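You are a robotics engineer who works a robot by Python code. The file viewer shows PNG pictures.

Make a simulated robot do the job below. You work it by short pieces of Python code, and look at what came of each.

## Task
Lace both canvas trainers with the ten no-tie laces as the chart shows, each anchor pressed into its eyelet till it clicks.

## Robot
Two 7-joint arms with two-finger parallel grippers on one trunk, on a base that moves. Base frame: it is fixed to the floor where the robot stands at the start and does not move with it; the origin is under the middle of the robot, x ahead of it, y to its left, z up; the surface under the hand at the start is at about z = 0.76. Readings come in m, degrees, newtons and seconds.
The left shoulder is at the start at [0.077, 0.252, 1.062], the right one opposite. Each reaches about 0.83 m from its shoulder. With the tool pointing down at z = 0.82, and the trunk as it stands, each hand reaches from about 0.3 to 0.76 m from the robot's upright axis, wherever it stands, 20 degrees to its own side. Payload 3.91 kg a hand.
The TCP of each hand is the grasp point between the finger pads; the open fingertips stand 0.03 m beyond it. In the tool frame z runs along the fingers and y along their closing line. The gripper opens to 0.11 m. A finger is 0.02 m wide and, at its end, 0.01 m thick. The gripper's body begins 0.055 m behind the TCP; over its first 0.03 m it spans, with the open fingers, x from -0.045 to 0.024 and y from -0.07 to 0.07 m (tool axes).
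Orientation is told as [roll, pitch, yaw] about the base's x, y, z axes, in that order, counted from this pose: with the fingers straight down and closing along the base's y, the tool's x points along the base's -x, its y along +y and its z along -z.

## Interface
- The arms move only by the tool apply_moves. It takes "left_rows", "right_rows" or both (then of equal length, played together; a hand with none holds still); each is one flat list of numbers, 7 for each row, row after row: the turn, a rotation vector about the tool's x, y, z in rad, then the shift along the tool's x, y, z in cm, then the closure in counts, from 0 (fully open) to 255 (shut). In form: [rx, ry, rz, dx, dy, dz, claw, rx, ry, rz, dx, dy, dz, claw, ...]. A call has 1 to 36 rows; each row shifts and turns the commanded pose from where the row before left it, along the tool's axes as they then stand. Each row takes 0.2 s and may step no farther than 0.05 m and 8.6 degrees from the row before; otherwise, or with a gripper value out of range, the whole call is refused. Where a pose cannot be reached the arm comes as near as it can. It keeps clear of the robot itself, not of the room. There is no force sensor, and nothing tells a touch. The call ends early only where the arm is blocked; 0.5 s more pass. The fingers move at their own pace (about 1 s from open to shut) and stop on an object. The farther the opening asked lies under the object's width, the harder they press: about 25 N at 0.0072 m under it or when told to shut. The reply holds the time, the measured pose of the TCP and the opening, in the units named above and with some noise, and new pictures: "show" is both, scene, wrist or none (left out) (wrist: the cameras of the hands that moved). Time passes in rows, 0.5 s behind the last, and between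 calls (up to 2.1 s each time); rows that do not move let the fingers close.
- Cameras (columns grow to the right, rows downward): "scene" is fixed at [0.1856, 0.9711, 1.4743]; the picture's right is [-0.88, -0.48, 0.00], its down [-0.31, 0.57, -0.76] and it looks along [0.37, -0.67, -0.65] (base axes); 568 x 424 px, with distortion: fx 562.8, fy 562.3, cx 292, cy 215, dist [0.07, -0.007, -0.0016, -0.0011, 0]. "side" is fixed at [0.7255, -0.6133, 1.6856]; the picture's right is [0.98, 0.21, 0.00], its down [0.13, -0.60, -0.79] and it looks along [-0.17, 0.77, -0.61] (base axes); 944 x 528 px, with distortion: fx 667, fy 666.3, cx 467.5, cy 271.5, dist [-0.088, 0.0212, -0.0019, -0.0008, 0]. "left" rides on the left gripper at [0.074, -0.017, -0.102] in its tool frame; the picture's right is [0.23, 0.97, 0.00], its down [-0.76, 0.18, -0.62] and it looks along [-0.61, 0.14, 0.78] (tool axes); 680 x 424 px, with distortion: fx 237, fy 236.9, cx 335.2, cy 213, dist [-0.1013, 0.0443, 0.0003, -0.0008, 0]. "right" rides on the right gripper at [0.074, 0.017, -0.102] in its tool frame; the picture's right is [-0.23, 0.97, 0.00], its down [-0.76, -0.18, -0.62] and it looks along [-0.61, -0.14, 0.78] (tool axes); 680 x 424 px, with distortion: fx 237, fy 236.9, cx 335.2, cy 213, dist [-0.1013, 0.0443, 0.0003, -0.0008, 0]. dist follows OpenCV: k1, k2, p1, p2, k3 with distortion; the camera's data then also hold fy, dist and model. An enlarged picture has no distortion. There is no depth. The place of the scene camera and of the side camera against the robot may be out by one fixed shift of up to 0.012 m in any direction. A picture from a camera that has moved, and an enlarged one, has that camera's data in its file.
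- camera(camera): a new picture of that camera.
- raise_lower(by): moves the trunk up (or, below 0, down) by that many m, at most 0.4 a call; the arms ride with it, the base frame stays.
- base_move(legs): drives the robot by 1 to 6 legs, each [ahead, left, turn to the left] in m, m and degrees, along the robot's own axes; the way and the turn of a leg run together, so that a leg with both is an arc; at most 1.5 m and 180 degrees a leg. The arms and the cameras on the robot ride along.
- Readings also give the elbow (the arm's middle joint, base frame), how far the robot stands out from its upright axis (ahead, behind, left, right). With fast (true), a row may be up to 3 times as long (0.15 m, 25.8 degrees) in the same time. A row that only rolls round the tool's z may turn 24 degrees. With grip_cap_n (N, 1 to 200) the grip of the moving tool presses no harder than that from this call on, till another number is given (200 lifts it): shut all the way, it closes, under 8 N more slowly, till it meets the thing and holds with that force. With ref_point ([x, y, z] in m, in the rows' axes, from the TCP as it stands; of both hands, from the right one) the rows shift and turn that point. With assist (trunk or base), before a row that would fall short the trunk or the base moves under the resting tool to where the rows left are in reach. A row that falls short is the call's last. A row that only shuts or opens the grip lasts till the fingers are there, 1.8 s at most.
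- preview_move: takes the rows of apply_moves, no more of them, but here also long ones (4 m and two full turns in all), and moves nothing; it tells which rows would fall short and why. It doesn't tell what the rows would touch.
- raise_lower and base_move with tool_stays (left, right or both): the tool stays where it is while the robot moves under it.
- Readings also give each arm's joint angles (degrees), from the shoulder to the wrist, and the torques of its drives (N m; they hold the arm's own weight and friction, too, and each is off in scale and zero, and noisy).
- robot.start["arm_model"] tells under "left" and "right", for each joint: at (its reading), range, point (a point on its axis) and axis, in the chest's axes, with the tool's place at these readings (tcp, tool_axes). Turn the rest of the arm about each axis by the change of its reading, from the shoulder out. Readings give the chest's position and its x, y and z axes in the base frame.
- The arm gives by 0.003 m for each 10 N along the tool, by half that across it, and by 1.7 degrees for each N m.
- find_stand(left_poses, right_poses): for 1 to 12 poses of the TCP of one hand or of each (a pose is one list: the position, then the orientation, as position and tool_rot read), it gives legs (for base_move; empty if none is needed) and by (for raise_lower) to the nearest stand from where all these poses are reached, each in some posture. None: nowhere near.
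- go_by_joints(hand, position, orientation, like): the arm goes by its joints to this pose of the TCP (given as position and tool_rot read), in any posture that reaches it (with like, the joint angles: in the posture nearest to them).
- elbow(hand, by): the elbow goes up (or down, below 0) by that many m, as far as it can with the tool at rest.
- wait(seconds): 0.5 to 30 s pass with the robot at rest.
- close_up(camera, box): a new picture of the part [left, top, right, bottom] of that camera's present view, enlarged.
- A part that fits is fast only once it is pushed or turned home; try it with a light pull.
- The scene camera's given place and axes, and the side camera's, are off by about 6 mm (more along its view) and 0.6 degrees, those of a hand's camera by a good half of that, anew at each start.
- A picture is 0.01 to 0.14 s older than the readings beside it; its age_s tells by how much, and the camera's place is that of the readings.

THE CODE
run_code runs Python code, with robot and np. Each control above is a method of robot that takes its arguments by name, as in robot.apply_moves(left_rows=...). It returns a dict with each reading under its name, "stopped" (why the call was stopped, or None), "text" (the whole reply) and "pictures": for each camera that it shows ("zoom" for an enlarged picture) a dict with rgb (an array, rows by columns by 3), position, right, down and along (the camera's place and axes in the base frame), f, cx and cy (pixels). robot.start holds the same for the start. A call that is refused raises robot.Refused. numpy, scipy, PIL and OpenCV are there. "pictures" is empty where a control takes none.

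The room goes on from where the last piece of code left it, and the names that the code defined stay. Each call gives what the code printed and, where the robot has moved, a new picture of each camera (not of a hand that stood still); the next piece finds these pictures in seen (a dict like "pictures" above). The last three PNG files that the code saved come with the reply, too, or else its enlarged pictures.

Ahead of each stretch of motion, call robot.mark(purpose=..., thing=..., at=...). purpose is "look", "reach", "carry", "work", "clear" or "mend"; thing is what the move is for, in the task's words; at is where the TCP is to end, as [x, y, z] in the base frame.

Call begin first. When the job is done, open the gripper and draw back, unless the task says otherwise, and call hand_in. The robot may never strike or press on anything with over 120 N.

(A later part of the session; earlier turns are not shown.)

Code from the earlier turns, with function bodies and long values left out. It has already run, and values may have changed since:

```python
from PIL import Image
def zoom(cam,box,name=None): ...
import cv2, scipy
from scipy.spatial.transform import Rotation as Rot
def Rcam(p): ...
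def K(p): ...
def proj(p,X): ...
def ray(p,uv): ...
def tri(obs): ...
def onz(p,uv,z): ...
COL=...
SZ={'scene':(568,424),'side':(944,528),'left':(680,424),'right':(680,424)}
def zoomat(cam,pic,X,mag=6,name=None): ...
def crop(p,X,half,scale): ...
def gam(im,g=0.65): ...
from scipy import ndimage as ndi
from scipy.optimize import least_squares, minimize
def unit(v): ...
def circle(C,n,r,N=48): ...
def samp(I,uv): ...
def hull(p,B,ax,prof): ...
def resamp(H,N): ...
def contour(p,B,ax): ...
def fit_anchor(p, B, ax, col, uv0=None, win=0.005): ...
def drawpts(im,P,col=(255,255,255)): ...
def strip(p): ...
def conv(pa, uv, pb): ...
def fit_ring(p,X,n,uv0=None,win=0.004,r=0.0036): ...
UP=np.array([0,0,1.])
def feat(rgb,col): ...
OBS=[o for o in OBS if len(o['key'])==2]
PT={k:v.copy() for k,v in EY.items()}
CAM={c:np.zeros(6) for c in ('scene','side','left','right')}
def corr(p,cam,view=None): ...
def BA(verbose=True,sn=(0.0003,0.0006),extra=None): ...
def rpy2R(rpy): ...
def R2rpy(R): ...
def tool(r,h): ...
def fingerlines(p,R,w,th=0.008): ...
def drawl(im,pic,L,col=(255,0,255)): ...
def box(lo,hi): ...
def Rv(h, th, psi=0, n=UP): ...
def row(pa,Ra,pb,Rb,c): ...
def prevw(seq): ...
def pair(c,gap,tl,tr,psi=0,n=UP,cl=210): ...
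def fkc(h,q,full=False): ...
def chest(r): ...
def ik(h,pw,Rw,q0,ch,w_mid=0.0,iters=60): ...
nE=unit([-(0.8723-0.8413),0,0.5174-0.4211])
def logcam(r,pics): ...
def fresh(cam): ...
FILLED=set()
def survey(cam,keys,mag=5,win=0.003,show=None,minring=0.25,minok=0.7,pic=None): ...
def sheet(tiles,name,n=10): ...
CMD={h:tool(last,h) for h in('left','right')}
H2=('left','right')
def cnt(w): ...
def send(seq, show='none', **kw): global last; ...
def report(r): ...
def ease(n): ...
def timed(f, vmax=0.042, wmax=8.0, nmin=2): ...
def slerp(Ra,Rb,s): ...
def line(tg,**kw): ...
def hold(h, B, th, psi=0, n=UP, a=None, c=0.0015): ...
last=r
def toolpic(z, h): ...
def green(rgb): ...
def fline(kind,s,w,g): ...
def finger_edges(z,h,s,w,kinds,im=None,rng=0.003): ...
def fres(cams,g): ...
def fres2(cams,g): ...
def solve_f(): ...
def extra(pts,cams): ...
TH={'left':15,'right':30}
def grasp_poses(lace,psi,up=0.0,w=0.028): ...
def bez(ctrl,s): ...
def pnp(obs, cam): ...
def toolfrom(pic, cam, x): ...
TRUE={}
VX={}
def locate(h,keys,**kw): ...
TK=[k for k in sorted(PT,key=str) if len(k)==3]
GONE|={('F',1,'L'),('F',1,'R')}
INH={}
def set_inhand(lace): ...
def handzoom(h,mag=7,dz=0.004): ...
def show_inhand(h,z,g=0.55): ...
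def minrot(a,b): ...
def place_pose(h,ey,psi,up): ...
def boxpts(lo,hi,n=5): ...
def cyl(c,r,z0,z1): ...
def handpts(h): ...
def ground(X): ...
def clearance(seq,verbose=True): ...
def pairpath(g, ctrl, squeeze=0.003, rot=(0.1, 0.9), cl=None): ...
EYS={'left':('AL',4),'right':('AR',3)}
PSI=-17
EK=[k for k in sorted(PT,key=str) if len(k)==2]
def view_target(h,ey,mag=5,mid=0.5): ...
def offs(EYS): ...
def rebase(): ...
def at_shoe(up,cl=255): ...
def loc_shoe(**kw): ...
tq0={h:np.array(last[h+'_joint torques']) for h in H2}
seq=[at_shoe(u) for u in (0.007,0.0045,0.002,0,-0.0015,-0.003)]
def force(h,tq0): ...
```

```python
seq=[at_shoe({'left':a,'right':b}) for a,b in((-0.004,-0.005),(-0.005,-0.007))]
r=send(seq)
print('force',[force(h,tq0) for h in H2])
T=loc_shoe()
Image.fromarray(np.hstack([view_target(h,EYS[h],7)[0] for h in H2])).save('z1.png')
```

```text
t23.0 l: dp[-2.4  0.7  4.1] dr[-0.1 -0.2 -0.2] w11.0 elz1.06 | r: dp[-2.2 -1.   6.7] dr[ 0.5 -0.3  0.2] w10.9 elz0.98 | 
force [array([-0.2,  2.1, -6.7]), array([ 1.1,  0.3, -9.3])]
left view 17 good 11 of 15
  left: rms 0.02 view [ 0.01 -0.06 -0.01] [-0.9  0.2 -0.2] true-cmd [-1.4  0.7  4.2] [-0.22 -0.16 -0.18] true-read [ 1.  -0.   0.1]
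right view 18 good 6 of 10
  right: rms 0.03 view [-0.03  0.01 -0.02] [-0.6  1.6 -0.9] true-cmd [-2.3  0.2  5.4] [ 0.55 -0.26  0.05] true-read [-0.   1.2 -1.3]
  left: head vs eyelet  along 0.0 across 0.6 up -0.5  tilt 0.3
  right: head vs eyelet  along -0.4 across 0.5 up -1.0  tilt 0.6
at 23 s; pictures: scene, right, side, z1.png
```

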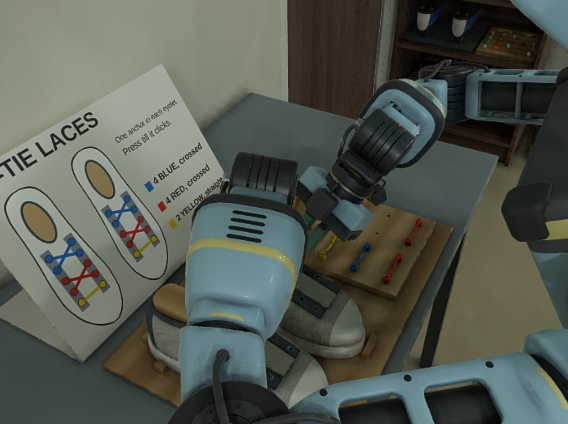

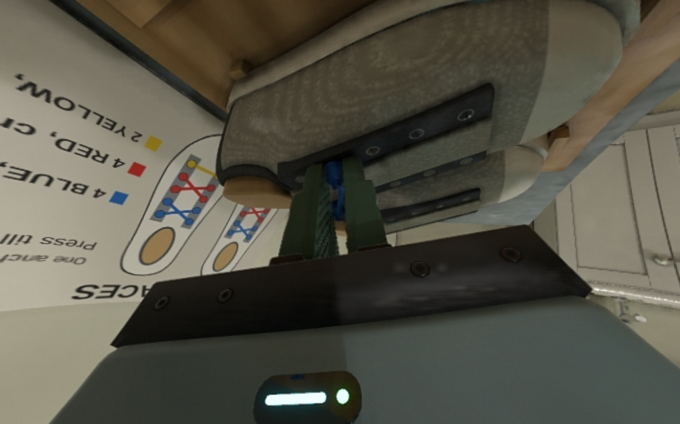

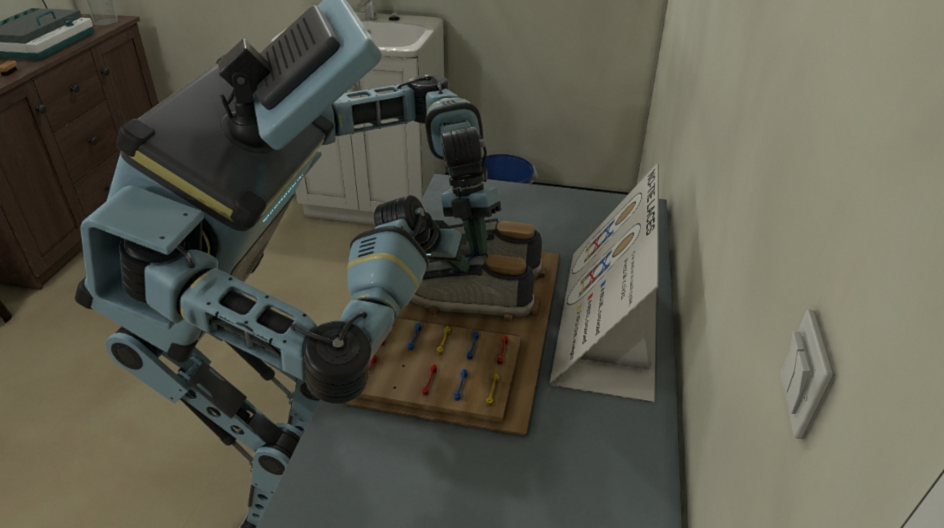

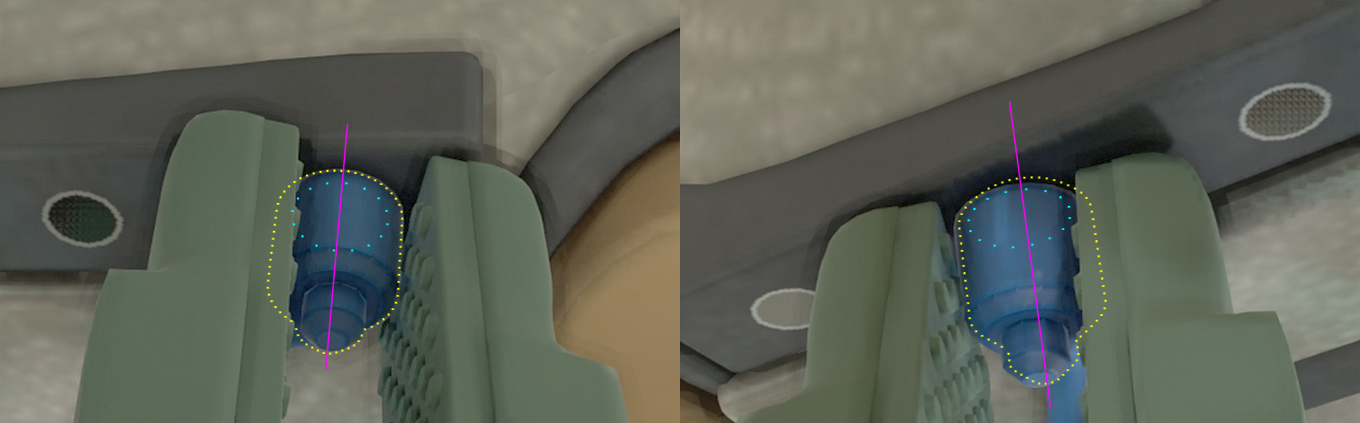

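```python
seq=[at_shoe(u) for u in (-0.001,0.002,0.003)]
r=send(seq)
print('force',[force(h,tq0) for h in H2])
T=loc_shoe()
Image.fromarray(np.hstack([view_target(h,EYS[h],7)[0] for h in H2])).save('z1.png')
```

```text
t23.9 l: dp[-1.2  1.9 -0.6] dr[0.3 0.2 0.1] w11.0 elz1.06 | r: dp[-0.8  1.   0. ] dr[-0.1 -0.1 -0. ] w10.9 elz0.98 | 
force [array([1.7, 0.6, 5.3]), array([ 1.5, -1.3,  5.6])]
left view 19 good 9 of 15
  left: rms 0.72 view [ 0.32  0.24 -0.02] [-0.2 -1.1  1.5] true-cmd [ 0.   1.1 -3.7] [0.35 0.14 0.37] true-read [ 1.2 -0.8 -3.1]
right view 20 good 5 of 10
  right: rms 0.47 view [-0.04 -0.22  0.15] [-0.7 -1.9  0.5] true-cmd [ 0.9  0.8 -3.5] [ 0.1   0.02 -0.37] true-read [ 1.6 -0.1 -3.5]
  left: head vs eyelet  along -1.2 across 1.3 up -0.6  tilt 0.5
  right: head vs eyelet  along -0.2 across 0.8 up -0.6  tilt 0.0
at 24 s; pictures: scene, right, side, z1.png
```

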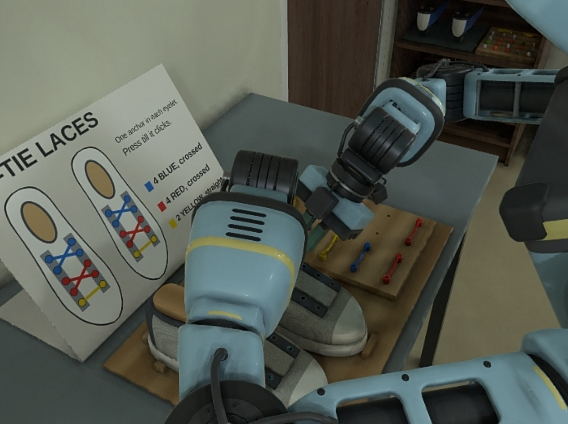

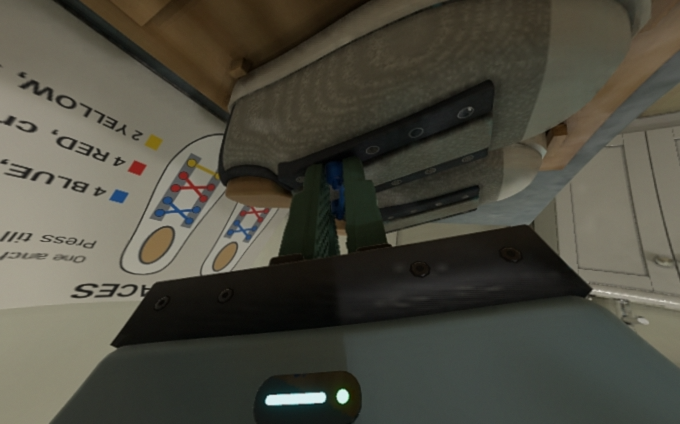

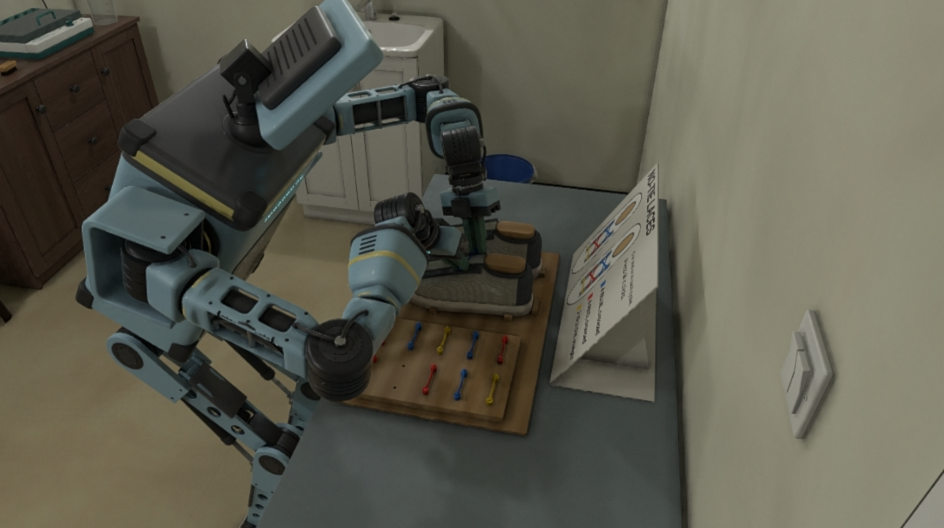

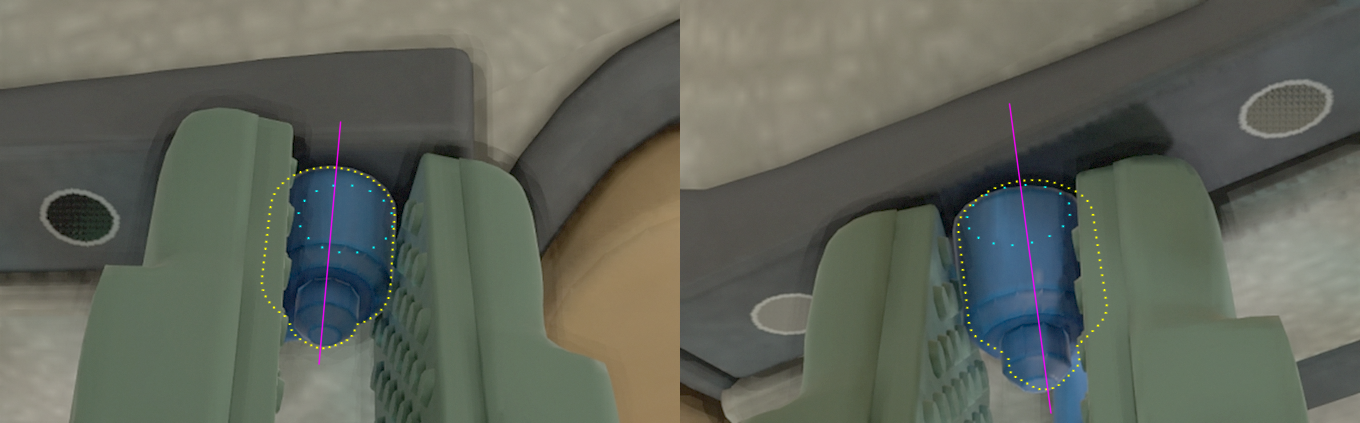

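```python
OBS[:]=[o for o in OBS if o['view']<15]
seq=[at_shoe({'left':0.003,'right':u}) for u in (0.0005,-0.002)]
r=send(seq)
print('force',[force(h,tq0) for h in H2])
def loc_shoe(keep=False):
    n0=len(OBS); sh=EYS['left'][0][0]; K_=[k for k in EK if k[0][0]==sh]
    T=locate('left',K_,win=0.004,minring=0.42)+locate('right',K_,win=0.004,minring=0.42); offs(EYS)
    global LASTOBS; LASTOBS=OBS[n0:]
    if not keep: del OBS[n0:]
    return T
T=loc_shoe()
Image.fromarray(np.hstack([view_target(h,EYS[h],7)[0] for h in H2])).save('z1.png')
```

```text
t24.6 l: dp[-0.3  0.2 -0.6] dr[0.3 0.2 0.1] w11.0 elz1.06 | r: dp[0.3 0.5 2.6] dr[ 0.  -0.1 -0. ] w10.9 elz0.98 | 
force [array([ 2.1, -0. ,  6.9]), array([1.4, 0.6, 1.1])]
left view 21 good 6 of 10
  left: rms 0.61 view [-0.04 -0.2   0.28] [ 0.9 -0.2 -2.4] true-cmd [ 0.9  2.9 -1.4] [ 0.25  0.07 -0.24] true-read [ 1.1  2.7 -0.8]
right view 22 good 6 of 10
  right: rms 0.51 view [ 0.01 -0.27  0.23] [ 0.7 -0.2  1.8] true-cmd [0.2 2.3 0.7] [ 0.25  0.04 -0.58] true-read [-0.   1.9 -1.9]
  left: head vs eyelet  along 0.3 across 3.0 up 1.4  tilt 0.2
  right: head vs eyelet  along 0.5 across 2.3 up -1.4  tilt 0.1
at 25 s; pictures: scene, side, z1.png
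```

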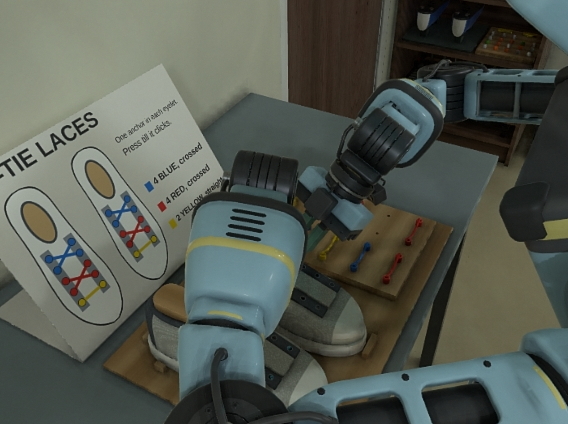

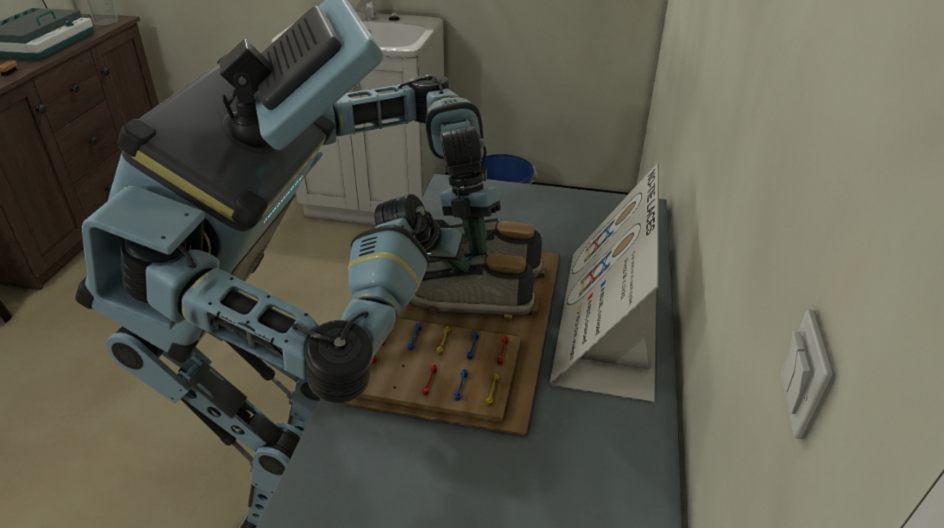

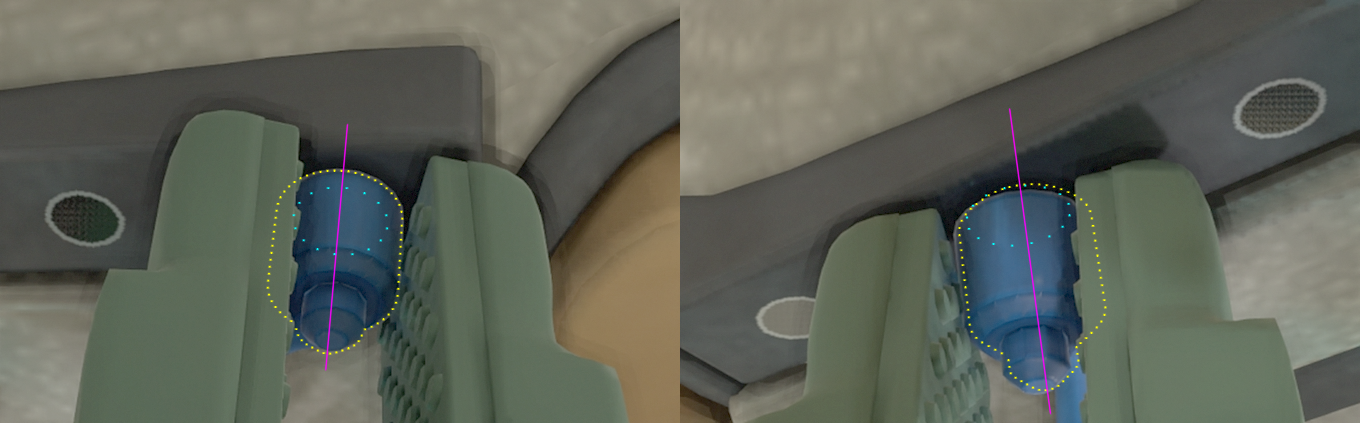

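```python
PLACED={}   # eyelet -> colour
def ground(X,laces=True):
    g=np.full(len(X),0.765); tray=(X[:,0]>0.33)&(X[:,0]<0.64)&(X[:,1]>0.12)&(X[:,1]<0.37); g[tray]=0.7805
    shoe=(X[:,0]>0.33)&(X[:,0]<0.635)&(X[:,1]>0.395)&(X[:,1]<0.64); g[shoe]=np.minimum(0.884,0.8405+0.322*(X[shoe,0]-0.4205))
    c=(X[:,0]>0.695)&(X[:,1]>0.24); g[c]=0.763+(X[c,0]-0.695)*1.71
    return g
def obstacles(skip=()):
    O=[]
    for k in PT:
        if k in skip: continue
        n=UP if len(k)==3 else nE
        if (len(k)==3 and k not in GONE) or k in PLACED:
            O+=[circle(PT[k]+n*z,n,r,16) for z,r in((0.002,.006),(0.006,.006),(0.0105,.006),(0.012,.0045),(0.015,.003),(0.017,.001))]
    return np.vstack(O) if O else np.zeros((1,3))
def fingerdist(P,O):
    p,R,c=P; w=max(0.011,0.11*(1-c/255)); L=(O-p)@R; L[:,1]=np.abs(L[:,1])
    def d(lo,hi): return np.linalg.norm(np.maximum(0,np.maximum(np.array(lo)-L,L-np.array(hi))),axis=1).min()
    return min(d((-.0105,w/2,0.01),(.0105,w/2+.009,0.0295)),d((-.011,w/2,-0.055),(.011,w/2+.0155,0.0105)))
def check(seq,skip=()):
    clearance(seq); O=obstacles(skip)
    print('  finger to other anchors',[int(round(1000*min(fingerdist(s[h],O) for h in H2))) for s in seq]); print(' ',send(seq,preview=True)['text'])
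WREL=cnt(0.0165); WOPEN=cnt(0.026)
def to_tray(lace,psi,th,hover=0.010):
    # from the opened hands at the shoe: straight up out of the laces, then over to the next lace
    TH.update(th); g=grasp_poses(lace,psi,up=hover,w=0.026); a=dict(CMD)
    seq=[{h:(a[h][0]+nE*u,a[h][1],WREL) for h in H2} for u in(0.004,0.012,0.024)]
    for h in H2: CMD[h]=seq[-1][h][:2]
    far=a['left'][0][1]>0.55
    f=pairpath(g,lambda c0,c1:[c0,c0+nE*0.045+[0,-0.02,0]]+([np.array([(c0[0]+c1[0])/2-0.01,0.40,0.94])] if far else [])+[c1+[0,-0.005,0.14 if lace[0]=='N' else 0.11],c1],squeeze=-0.004,cl=lambda s:WREL if s<0.15 else WOPEN)
    seq+=timed(f,vmax=0.04,wmax=7); CMD.update(a)
    return seq
def release():
    s=at_shoe(-0.0005)
    return [s,{h:s[h][:2]+(WREL,) for h in H2}]
rel=release()
keep=dict(CMD); CMD.update({h:rel[-1][h][:2] for h in H2})
for h in H2: PLACED[EYS[h]]='b'
LACE=('N',1); PSI2=17
seq=to_tray(LACE,-10,{'left':15,'right':30}); CMD.update(keep)
check(rel+seq)
for l,ps,th in((('N',3),10,(15,30)),(('N',3),10,(6,36)),(('N',4),10,(6,36)),(('N',4),-10,(6,36)),(('N',2),0,(15,30))):
    TH.update(left=th[0],right=th[1]); print(l,ps,th,end=' '); clearance([grasp_poses(l,ps)])
TH.update(left=15,right=30)
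Image.fromarray(seen['side']['rgb'][:8,:8]).save('z1.png')
```

```text
hands 34.0 cams [39. 75.] fingers [ -0.  -0.   4.  12.  25.  38.  50.  56.  54. 108.  82.  52.  27.  11.]
  finger to other anchors [0, 2, 2, 4, 12, 20, 38, 40, 45, 62, 66, 37, 17, 8]
  every row is in reach
('N', 3) 10 (15, 30) hands 34.0 cams [ 6. 65.] fingers [1.]
('N', 3) 10 (6, 36) hands 35.0 cams [22. 50.] fingers [1.]
('N', 4) 10 (6, 36) hands 35.0 cams [12. 50.] fingers [1.]
('N', 4) -10 (6, 36) hands 35.0 cams [12. 50.] fingers [1.]
('N', 2) 0 (15, 30) hands 35.0 cams [17. 65.] fingers [1.]
at 25 s; pictures: scene, side, z1.png
```

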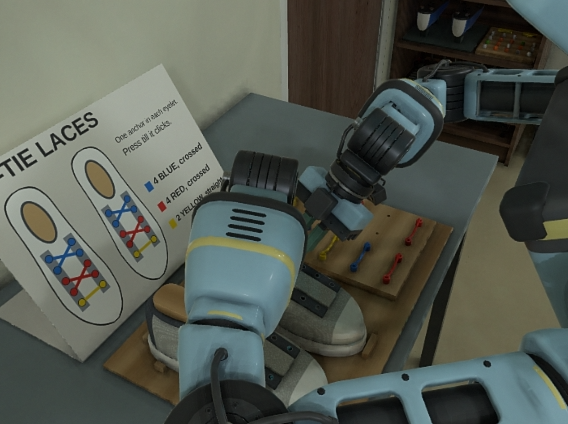

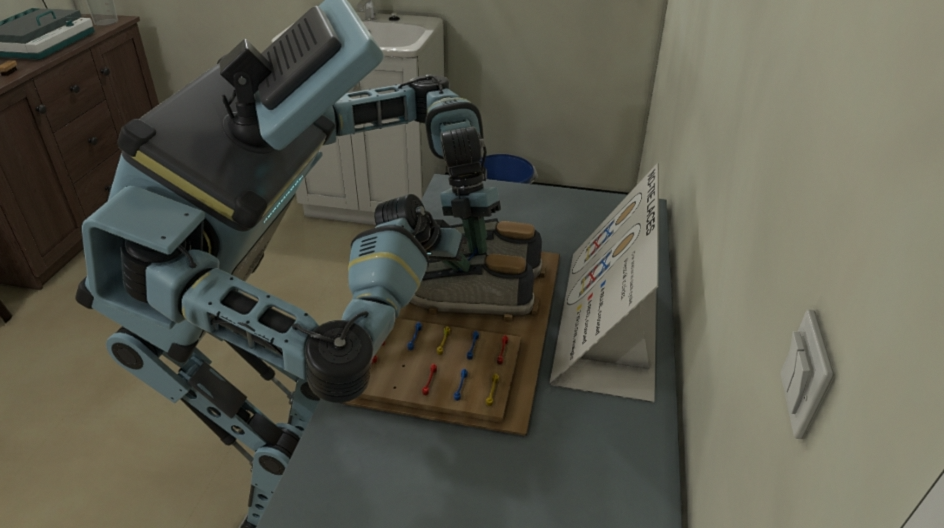

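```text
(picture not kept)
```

```python
def clear_out():
    rel=release(); a=rel[-1]
    seq=rel+[{h:(a[h][0]+nE*u,a[h][1],WREL) for h in H2} for u in(0.005,0.015,0.026)]
    robot.mark(purpose='clear',thing='placed lace',at=list(map(float,seq[-1]['left'][0])))
    r=send(seq)
    for h in H2: PLACED[EYS[h]]=COL[CUR]; FILLED.add(EYS[h])
    return r
CUR=('F',1)
r=clear_out()
def look_placed(name='z1.png'):
    ims=[]
    for h in H2:
        q=corr(fresh(h),h); c=PT[EYS[h]]*0.65+PT[EYS['left' if h=='right' else 'right']]*0.35+nE*0.006
        ims.append(gam(zoomat(h,q,c,3.2)['rgb'],0.6)[:423])
    Image.fromarray(np.hstack(ims)).save(name)
look_placed()
```

```text
t26.3 l: dp[ 0.3  1.3 -0.6] dr[0.3 0.2 0.1] w16.9 elz1.06 | r: dp[-0.8 -0.2  1.7] dr[ 0.  -0.2 -0.1] w16.7 elz0.99 |
at 26 s; pictures: scene, right, left, side, z1.png
```

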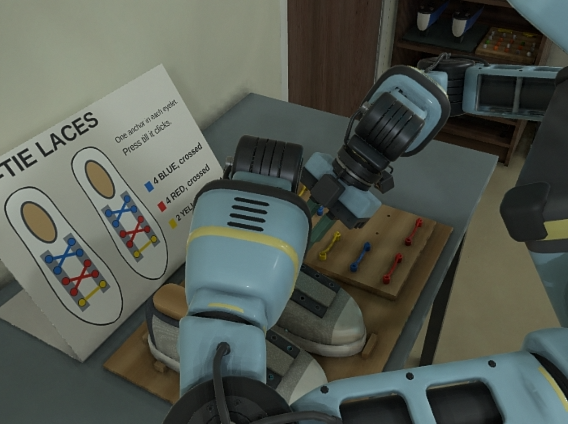

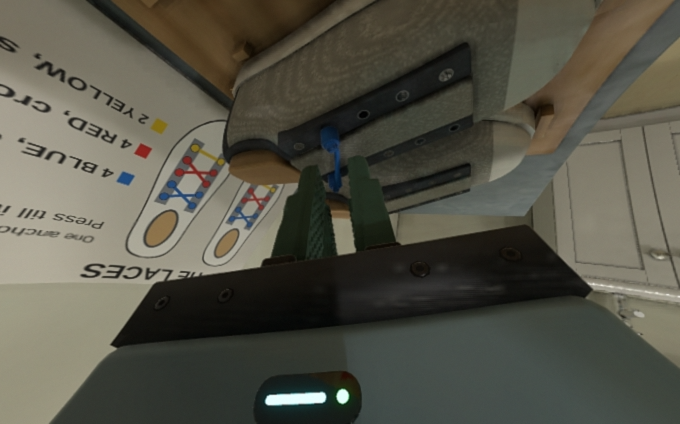

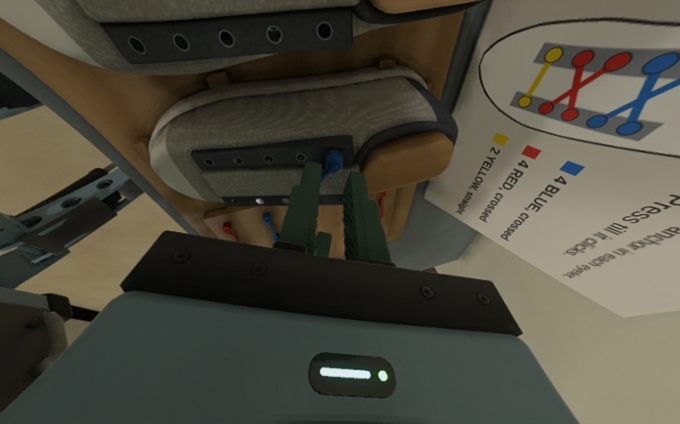

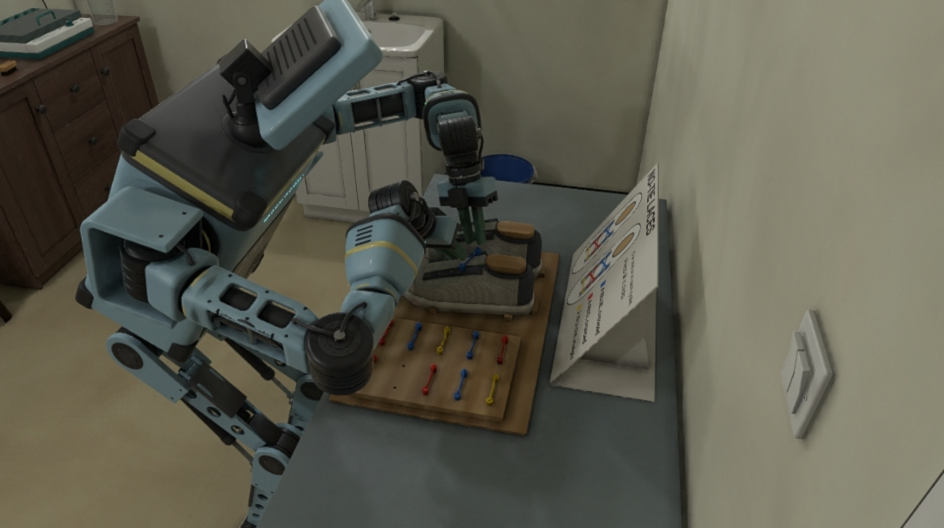

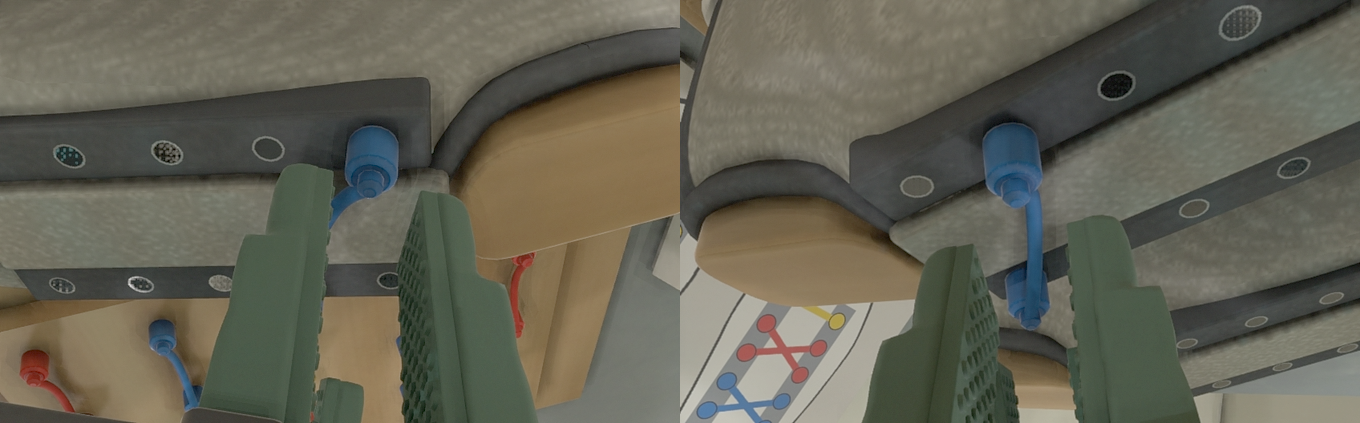

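```python
def observe(cam,keys,mag=5,win=0.003,minring=0.42,minok=0.72,tiles=None):
    pic=fresh(cam); q=corr(pic,cam); W,H=SZ[cam]; zs=[]; obs=[]
    for k in keys:
        if k in GONE: continue
        X=PT[k]; c=Rcam(q)@(X-q['position'])
        if c[2]<0.05 or np.hypot(c[0],c[1])/c[2]>1.4: continue
        u=proj(q,X)[0]
        if not(8<u[0]<W-8 and 8<u[1]<H-8): continue
        z=None
        for zz in zs:
            uu=proj(corr(zz,cam),X)[0]; m=0.02*zz['f']/c[2]
            if m<uu[0]<W-m and m<uu[1]<H-m: z=zz;break
        if z is None:
            z=zoomat(cam,q,X,min(mag,H/(0.06*q['f']/c[2]))); zs.append(z)
        zq=corr(z,cam); sc=z['f']/c[2]
        if len(k)==2 and k not in PLACED:
            uv,s,rr=fit_ring(zq,X,nE,win=win); good=s>minring; Pc=proj(zq,circle(X,nE,0.005,16)); kind='ring'
        else:
            n,col=(UP,COL[k[:2]]) if len(k)==3 else (nE,PLACED[k].replace('b','B'))
            uv,s,dr,sd=fit_anchor(zq,X,n,col,win=win); good=s>minok; Pc=contour(zq,X,n)[0][::3]; kind='anchor'
        d=uv-proj(zq,X)[0]
        if good: obs.append(dict(cam=cam,pic=strip(z),key=k,uv=uv,s=s,kind=kind))
        if tiles is not None:
            im=gam(z['rgb']).copy(); drawpts(im,Pc+d,(255,255,255) if good else (255,0,255)); h=0.016*sc; cc=Pc.mean(0)+d; s_=60/h
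            t=cv2.warpAffine(im,np.array([[s_,0,-(cc[0]-h)*s_],[0,s_,-(cc[1]-h)*s_]]),(120,120))
            cv2.putText(t,''.join(map(str,k))+' %.2f'%s,(2,11),0,0.4,(255,255,255));cv2.putText(t,'%.1f %.1f'%tuple(d/sc*1000),(2,116),0,0.4,(255,255,255)); tiles.append(t)
    return pic,obs
PT0={k:v.copy() for k,v in PT.items()}
EX=np.cross([0,1,0],nE)
def solve_scene(pics,obs,loose=None,use=lambda o:True):
    # both views and each shoe's shift (6 each: rotvec about its middle, shift)
    O=[o for o in obs if use(o)]
    cen={s:np.mean([PT[k] for k in EK if k[0][0]==s],0) for s in 'AB'}
    def prep(O):
        return dict(Rs=np.array([Rcam(o['pic']) for o in O]),Ps=np.array([o['pic']['position'] for o in O]),
         nn=np.array([(lambda v:v[:2]/v[2])(Rcam(o['pic'])@ray(o['pic'],o['uv'])) for o in O]),X=np.array([PT[o['key']] for o in O]),
         ic=np.array([H2.index(o['cam']) for o in O]),ish=np.array([2 if len(o['key'])==3 else 'AB'.index(o['key'][0][0]) for o in O]))
    C=np.array([cen['A'],cen['B'],[0,0,0]]); CM=np.array([CAM[h] for h in H2])
    def r0(x,D):
        sh=np.vstack([x[12:].reshape(2,6),np.zeros(6)])[D['ish']]; c0=C[D['ish']]
        X=c0+Rot.from_rotvec(sh[:,:3]).apply(D['X']-c0)+sh[:,3:]
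        d=(CM+x[:12].reshape(2,6))[D['ic']]; c=np.einsum('nij,nj->ni',D['Rs'],X-D['Ps'])-d[:,3:]; c=Rot.from_rotvec(d[:,:3]).inv().apply(c)
        return (c[:,:2]-D['nn']*c[:,2:])/np.sqrt(1+(D['nn']**2).sum(1))[:,None]**0.5
    D=prep(O); sg=np.array([0.00008 if o['kind']=='ring' else 0.00022 for o in O])
    pr=[[0.0012]*3+[0.0007]*3]*2+[([0.03]*3+[0.004]*3) if s==loose else [0.0008,0.0005,0.006,0.001,0.001,0.0001] for s in 'AB']
    pr=np.concatenate(pr)
    def f(x):
        r=(r0(x,D)/sg[:,None]).ravel(); r=r/(1+(r/2.5)**2)**0.25
        return np.r_[r,x/pr]
    x=least_squares(f,np.zeros(24),x_scale=0.001).x
    out=dict(x=x,rms=np.sqrt((r0(x,D)**2).mean())*1000,res=r0(x,prep(obs))*1000,obs=obs,cen=cen)
    for i,h in enumerate(H2): TRUE[h]=toolfrom(pics[h],h,x[6*i:6*i+6]); VX[h]=x[6*i:6*i+6]
    out['move']={s:(lambda X,s=s,d=x[12+6*i:18+6*i]:cen[s]+Rot.from_rotvec(d[:3]).apply(X-cen[s])+d[3:]) for i,s in enumerate('AB')}
    print(' fit rms %.2f n'%out['rms'],[(h,sum(o['cam']==h for o in O)) for h in H2],'true-cmd',[((TRUE[h][0]-CMD[h][0])*1000).round(1) for h in H2])
    print(' shoe shift',[(s,np.degrees(x[12+6*i:15+6*i]).round(2),(x[15+6*i:18+6*i]*1000).round(1)) for i,s in enumerate('AB')])
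    return out
def look(keys,tiles=None,**kw):
    pics={};obs=[]
    for h in H2:
        pics[h],o=observe(h,keys[h] if isinstance(keys,dict) else keys,tiles=tiles,**kw); obs+=o
    return pics,obs
def adopt(sol):
    for k in EK: PT[k]=sol['move'][k[0][0]](PT[k])
T=[]; pics,obs=look({'left':EK+[k for k in TK if k[0]=='N' and k[2]=='L'],'right':[k for k in EK if k[0][0]=='A']},T)
sol=solve_scene(pics,obs,use=lambda o:not(o['kind']=='anchor' and len(o['key'])==2))
for o,rr in zip(obs,sol['res']):
    if o['kind']=='anchor': print(o['cam'],o['key'],rr.round(2),round(o['s'],2))
sheet(T,'z1.png')
```

```text
fit rms 0.04 n [('left', 14), ('right', 7)] true-cmd [array([ 0.3,  2. , -2.1]), array([-1.2, -0.4,  1.3])]
 shoe shift [('A', array([-0.01, -0.  ,  1.66]), array([-0. , -0.8, -0. ])), ('B', array([-0.,  0.,  0.]), array([-0. , -0.1,  0. ]))]
left ('AL', 4) [-0.19  0.51] 0.92
left ('N', 0, 'L') [-0.02  0.15] 0.89
left ('N', 1, 'L') [-0.09  0.04] 0.89
right ('AL', 4) [0.16 0.52] 0.91
right ('AR', 3) [0.03 0.2 ] 0.9
at 26 s; pictures: z1.png
```

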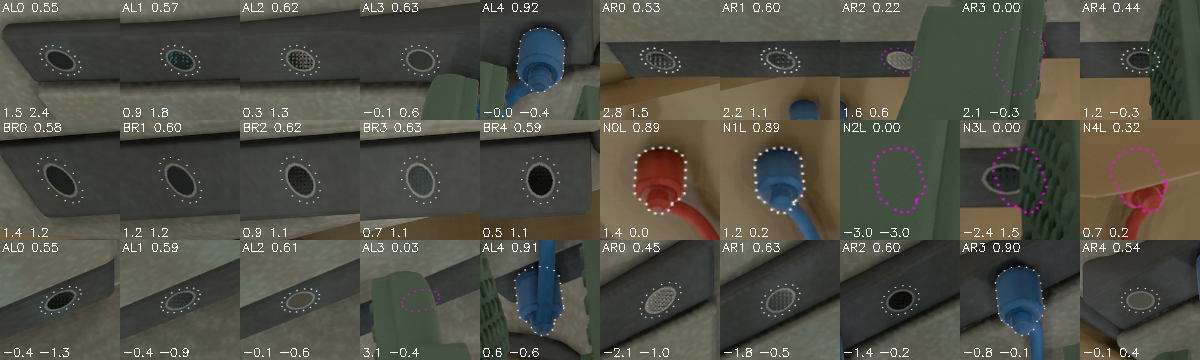

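```python
adopt(sol); rebase()
def fit_hole(p,X,n,win=0.003,r=0.0028):
    I=np.log(ndi.gaussian_filter(p['rgb'].astype(float).mean(2),0.7)+8); c=proj(p,X)[0]; sc=p['f']/((X-p['position'])@p['along'])
    def rings(r): return [proj(p,circle(X,n,q))-c for q in (r+0.0004,r-0.0004)]
    def score(u,RR):
        a,b=[samp(I,q+u[...,None,:]) for q in RR]; return np.tanh((a-b)*3).mean(-1)
    w=win*sc; g=np.arange(-w,w+1e-6,max(0.7,sc*0.0002)); U=np.stack(np.meshgrid(g,g),-1).reshape(-1,2)+c
    s=score(U,rings(r)); u=U[np.argmax(s)]
    o=minimize(lambda x:-score(x[:2],rings(r*(1+x[2]*0.02))),np.r_[u,0],method='Nelder-Mead',options=dict(xatol=0.03,fatol=1e-5,initial_simplex=np.r_[u,0]+np.r_[np.zeros((1,3)),np.eye(3)]))
    return o.x[:2],-o.fun,r*(1+o.x[2]*0.02)
HELD=set(); SINK=0.0004
def observe(cam,keys,mag=5,win=0.003,minring=0.42,minok=0.72,tiles=None):
    pic=fresh(cam); q=corr(pic,cam); W,H=SZ[cam]; zs=[]; obs=[]
    for k in keys:
        if k in HELD: continue
        X=PT[k]; c=Rcam(q)@(X-q['position'])
        if c[2]<0.05 or np.hypot(c[0],c[1])/c[2]>1.4: continue
        u=proj(q,X)[0]
        if not(8<u[0]<W-8 and 8<u[1]<H-8) or u[1]>285: continue
        z=None
        for zz in zs:
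            uu=proj(corr(zz,cam),X)[0]; m=0.02*zz['f']/c[2]
            if m<uu[0]<W-m and m<uu[1]<H-m: z=zz;break
        if z is None:
            z=zoomat(cam,q,X,min(mag,H/(0.06*q['f']/c[2]))); zs.append(z)
        zq=corr(z,cam); sc=z['f']/c[2]
        if len(k)==2 and k not in PLACED:
            uv,s,rr=fit_ring(zq,X,nE,win=win); good=s>minring; Pc=proj(zq,circle(X,nE,0.005,16)); kind='ring'
        elif k in GONE:
            uv,s,rr=fit_hole(zq,X,UP,win=win); good=s>0.5 and 0.0023<rr<0.0034; Pc=proj(zq,circle(X,UP,0.0045,16)); kind='hole'
        else:
            n,col,B=(UP,COL[k[:2]],X) if len(k)==3 else (nE,PLACED[k].replace('b','B'),X-nE*SINK)
            uv,s,dr,sd=fit_anchor(zq,B,n,col,win=win); good=s>minok; Pc=contour(zq,B,n)[0][::3]; kind='anchor'
            uv=uv+proj(zq,X)[0]-proj(zq,B)[0]
        d=uv-proj(zq,X)[0]
        if good: obs.append(dict(cam=cam,pic=strip(z),key=k,uv=uv,s=s,kind=kind))
        if tiles is not None:
            im=gam(z['rgb']).copy(); drawpts(im,Pc+d,(255,255,255) if good else (255,0,255)); h=0.016*sc; cc=Pc.mean(0)+d; s_=60/h
            t=cv2.warpAffine(im,np.array([[s_,0,-(cc[0]-h)*s_],[0,s_,-(cc[1]-h)*s_]]),(120,120))
            cv2.putText(t,''.join(map(str,k))+' %.2f'%s,(2,11),0,0.4,(255,255,255));cv2.putText(t,'%.1f %.1f'%tuple(d/sc*1000),(2,116),0,0.4,(255,255,255)); tiles.append(t)
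    return pic,obs
def hold(h,B,th,psi=0,n=UP,a=None,c=0.002):
    if a is None: a=np.interp(th,[2,15,30,38],[0.0095,0.008,0.0048,0.0042])
    R=Rv(h,th,psi,n); o=Rv(h,0,psi,n)[:,0]
    return B+o*a+unit(n)*(c+(0.001 if th<8 else 0))-0.01*R[:,0]-0.03*R[:,2],R
def plan_tray(lace,psi,th,hover=0.010):
    global CUR,PSIT
    CUR=lace; PSIT=psi; TH.update(left=th[0],right=th[1]); g=grasp_poses(lace,psi,up=hover,w=0.026)
    far=CMD['left'][0][1]>0.55
    f=pairpath(g,lambda c0,c1:[c0,c0+nE*0.03+[0,-0.035,0]]+([np.array([(c0[0]+c1[0])/2,0.40,max(0.93,c0[2]+0.045)])] if far else [])+[c1+[0,-0.005,0.14 if lace[0]=='N' else 0.11],c1],squeeze=-0.004,cl=lambda s:WOPEN)
    seq=timed(f,vmax=0.04,wmax=7); check(seq); return seq
def reach(seq):
    robot.mark(purpose='reach',thing={'b':'blue','r':'red','y':'yellow'}[COL[CUR]]+' lace',at=list(map(float,grasp_poses(CUR,PSIT)['left'][0])))
    r=send(seq); assert not r['stopped']
def look_tray(name=None):
    T=[]; near=[k for k in TK if abs(k[1]-CUR[1])<=2]
    pics,obs=look(near,T,win=0.0035); sol=solve_scene(pics,obs)
    if name: sheet(T,name)
    return sol
seq=plan_tray(('N',1),-10,(15,30))
reach(seq); sol=look_tray('z1.png')
for o,rr in zip(sol['obs'],sol['res']):
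    if o['kind']=='hole': print(o['cam'],o['key'],rr.round(2),round(o['s'],2))
```

```text
hands 33.0 cams [39. 76.] fingers [ 34.  43.  49.  50. 107.  81.  52.  27.  12.]
  finger to other anchors [18, 33, 33, 43, 63, 65, 37, 17, 8]
  every row is in reach
t28.6 l: dp[-1.4  0.6  2.2] dr[ 0.   0.2 -0.1] w25.8 elz1.01 | r: dp[-0.7 -3.1  0.3] dr[ 0.1 -0.  -0.1] w25.7 elz0.94 | 
 fit rms 0.12 n [('left', 10), ('right', 10)] true-cmd [array([-1.6, -0.3,  2.6]), array([-0.5, -2.2,  0.5])]
 shoe shift [('A', array([0., 0., 0.]), array([0., 0., 0.])), ('B', array([0., 0., 0.]), array([0., 0., 0.]))]
left ('F', 1, 'L') [-0.07 -0.37] 0.99
right ('F', 1, 'L') [0.36 0.24] 0.97
at 29 s; pictures: scene, right, left, side, z1.png
```

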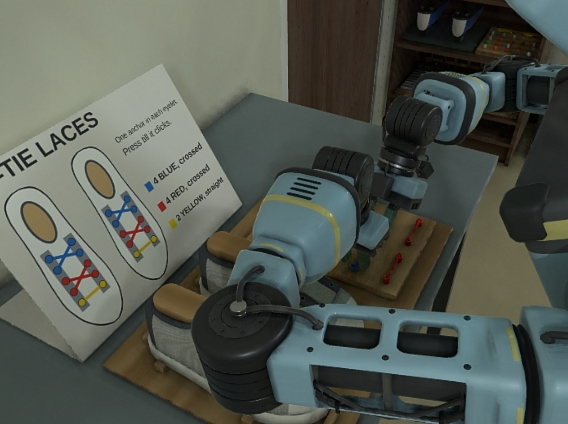

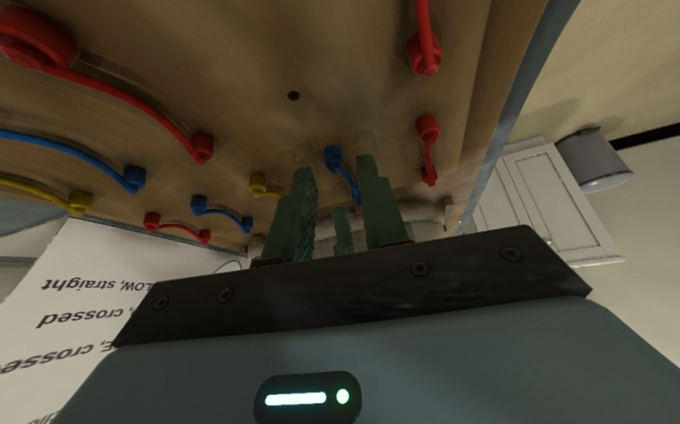

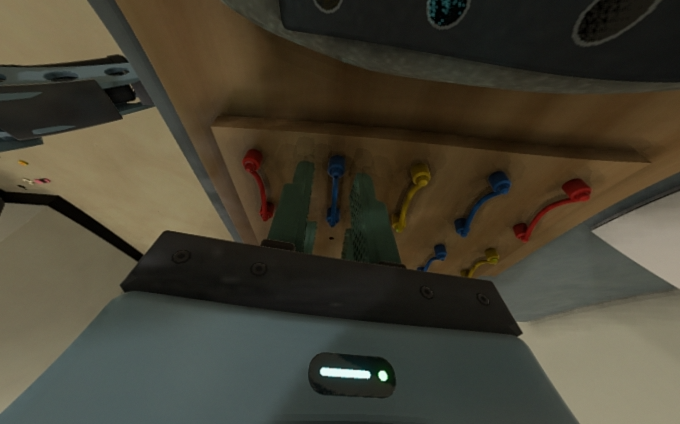

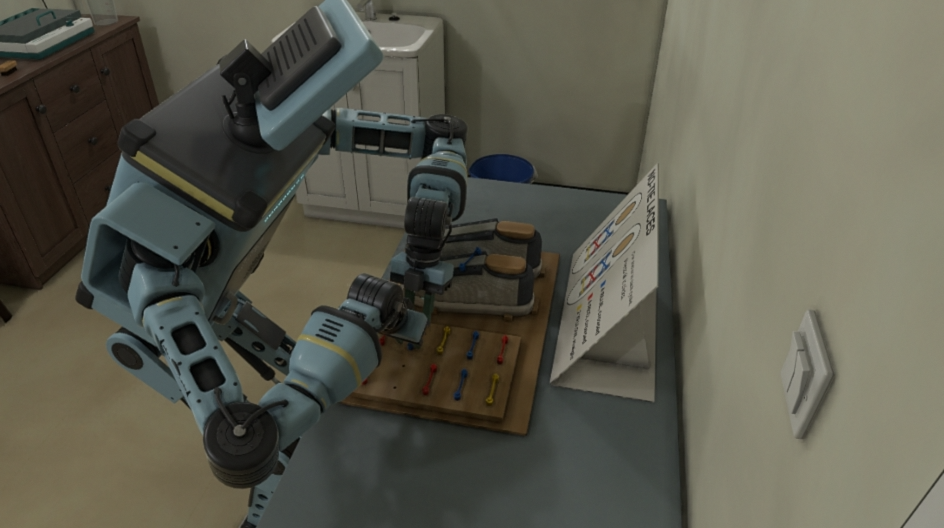

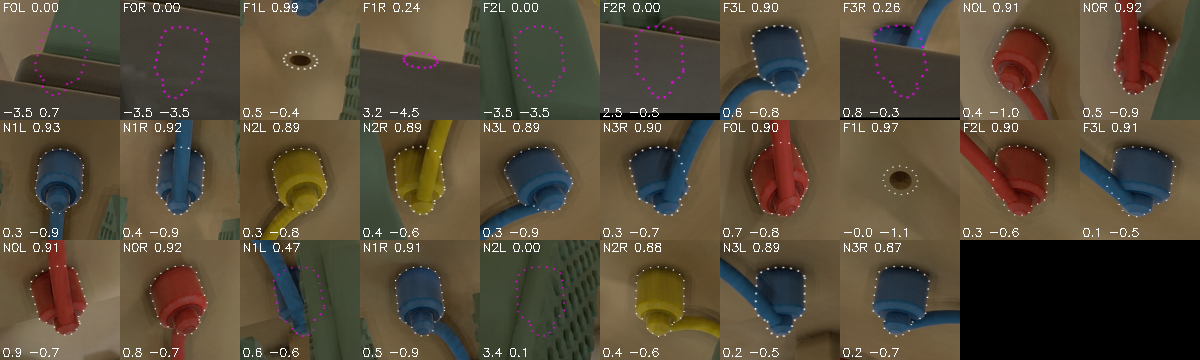

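```python
for e,s in(('L',1),('R',-1)): PT[('F',1,e)]=PT[('F',1,e)]+[0,s*0.00035,0]
def grip():
    rebase(); g=grasp_poses(CUR,PSIT,up=0.0,w=0.021)
    seq=line(g,vmax=0.006,nmin=3)+[{h:g[h][:2]+(255,) for h in H2}]
    r=send(seq); assert not r['stopped']
    for e in 'LR': HELD.add(CUR+(e,))
    sol=look_tray(); set_inhand(CUR)
    for h in H2:
        B,ax=INH[h]; print('  low corner above underside %.1f'%((np.array([0.01,0,0.0295])-B)@ax*1000))
    ims=[show_inhand(h,handzoom(h)) for h in H2]; Image.fromarray(np.hstack(ims)).save('z1.png')
grip()
```

```text
t30.1 l: dp[ 1.  -2.7  2.3] dr[-0.   0.5 -0.1] w10.9 elz1.01 | r: dp[-1.4  3.7 -0.1] dr[ 0.1 -0.1 -0.2] w10.8 elz0.94 | 
 fit rms 0.16 n [('left', 8), ('right', 9)] true-cmd [array([ 0.7, -1.9,  0.9]), array([-0.2,  2.3, -0.7])]
 shoe shift [('A', array([0., 0., 0.]), array([0., 0., 0.])), ('B', array([0., 0., 0.]), array([0., 0., 0.]))]
left anchor in tool [ 4.7077 -0.7304 34.4639] [-0.2571 -0.0086 -0.9663]
right anchor in tool [ 8.4315 -0.5505 32.4207] [-0.4991 -0.0008 -0.8665]
  low corner above underside 3.4
  low corner above underside 1.7
at 30 s; pictures: scene, right, left, side, z1.png
```

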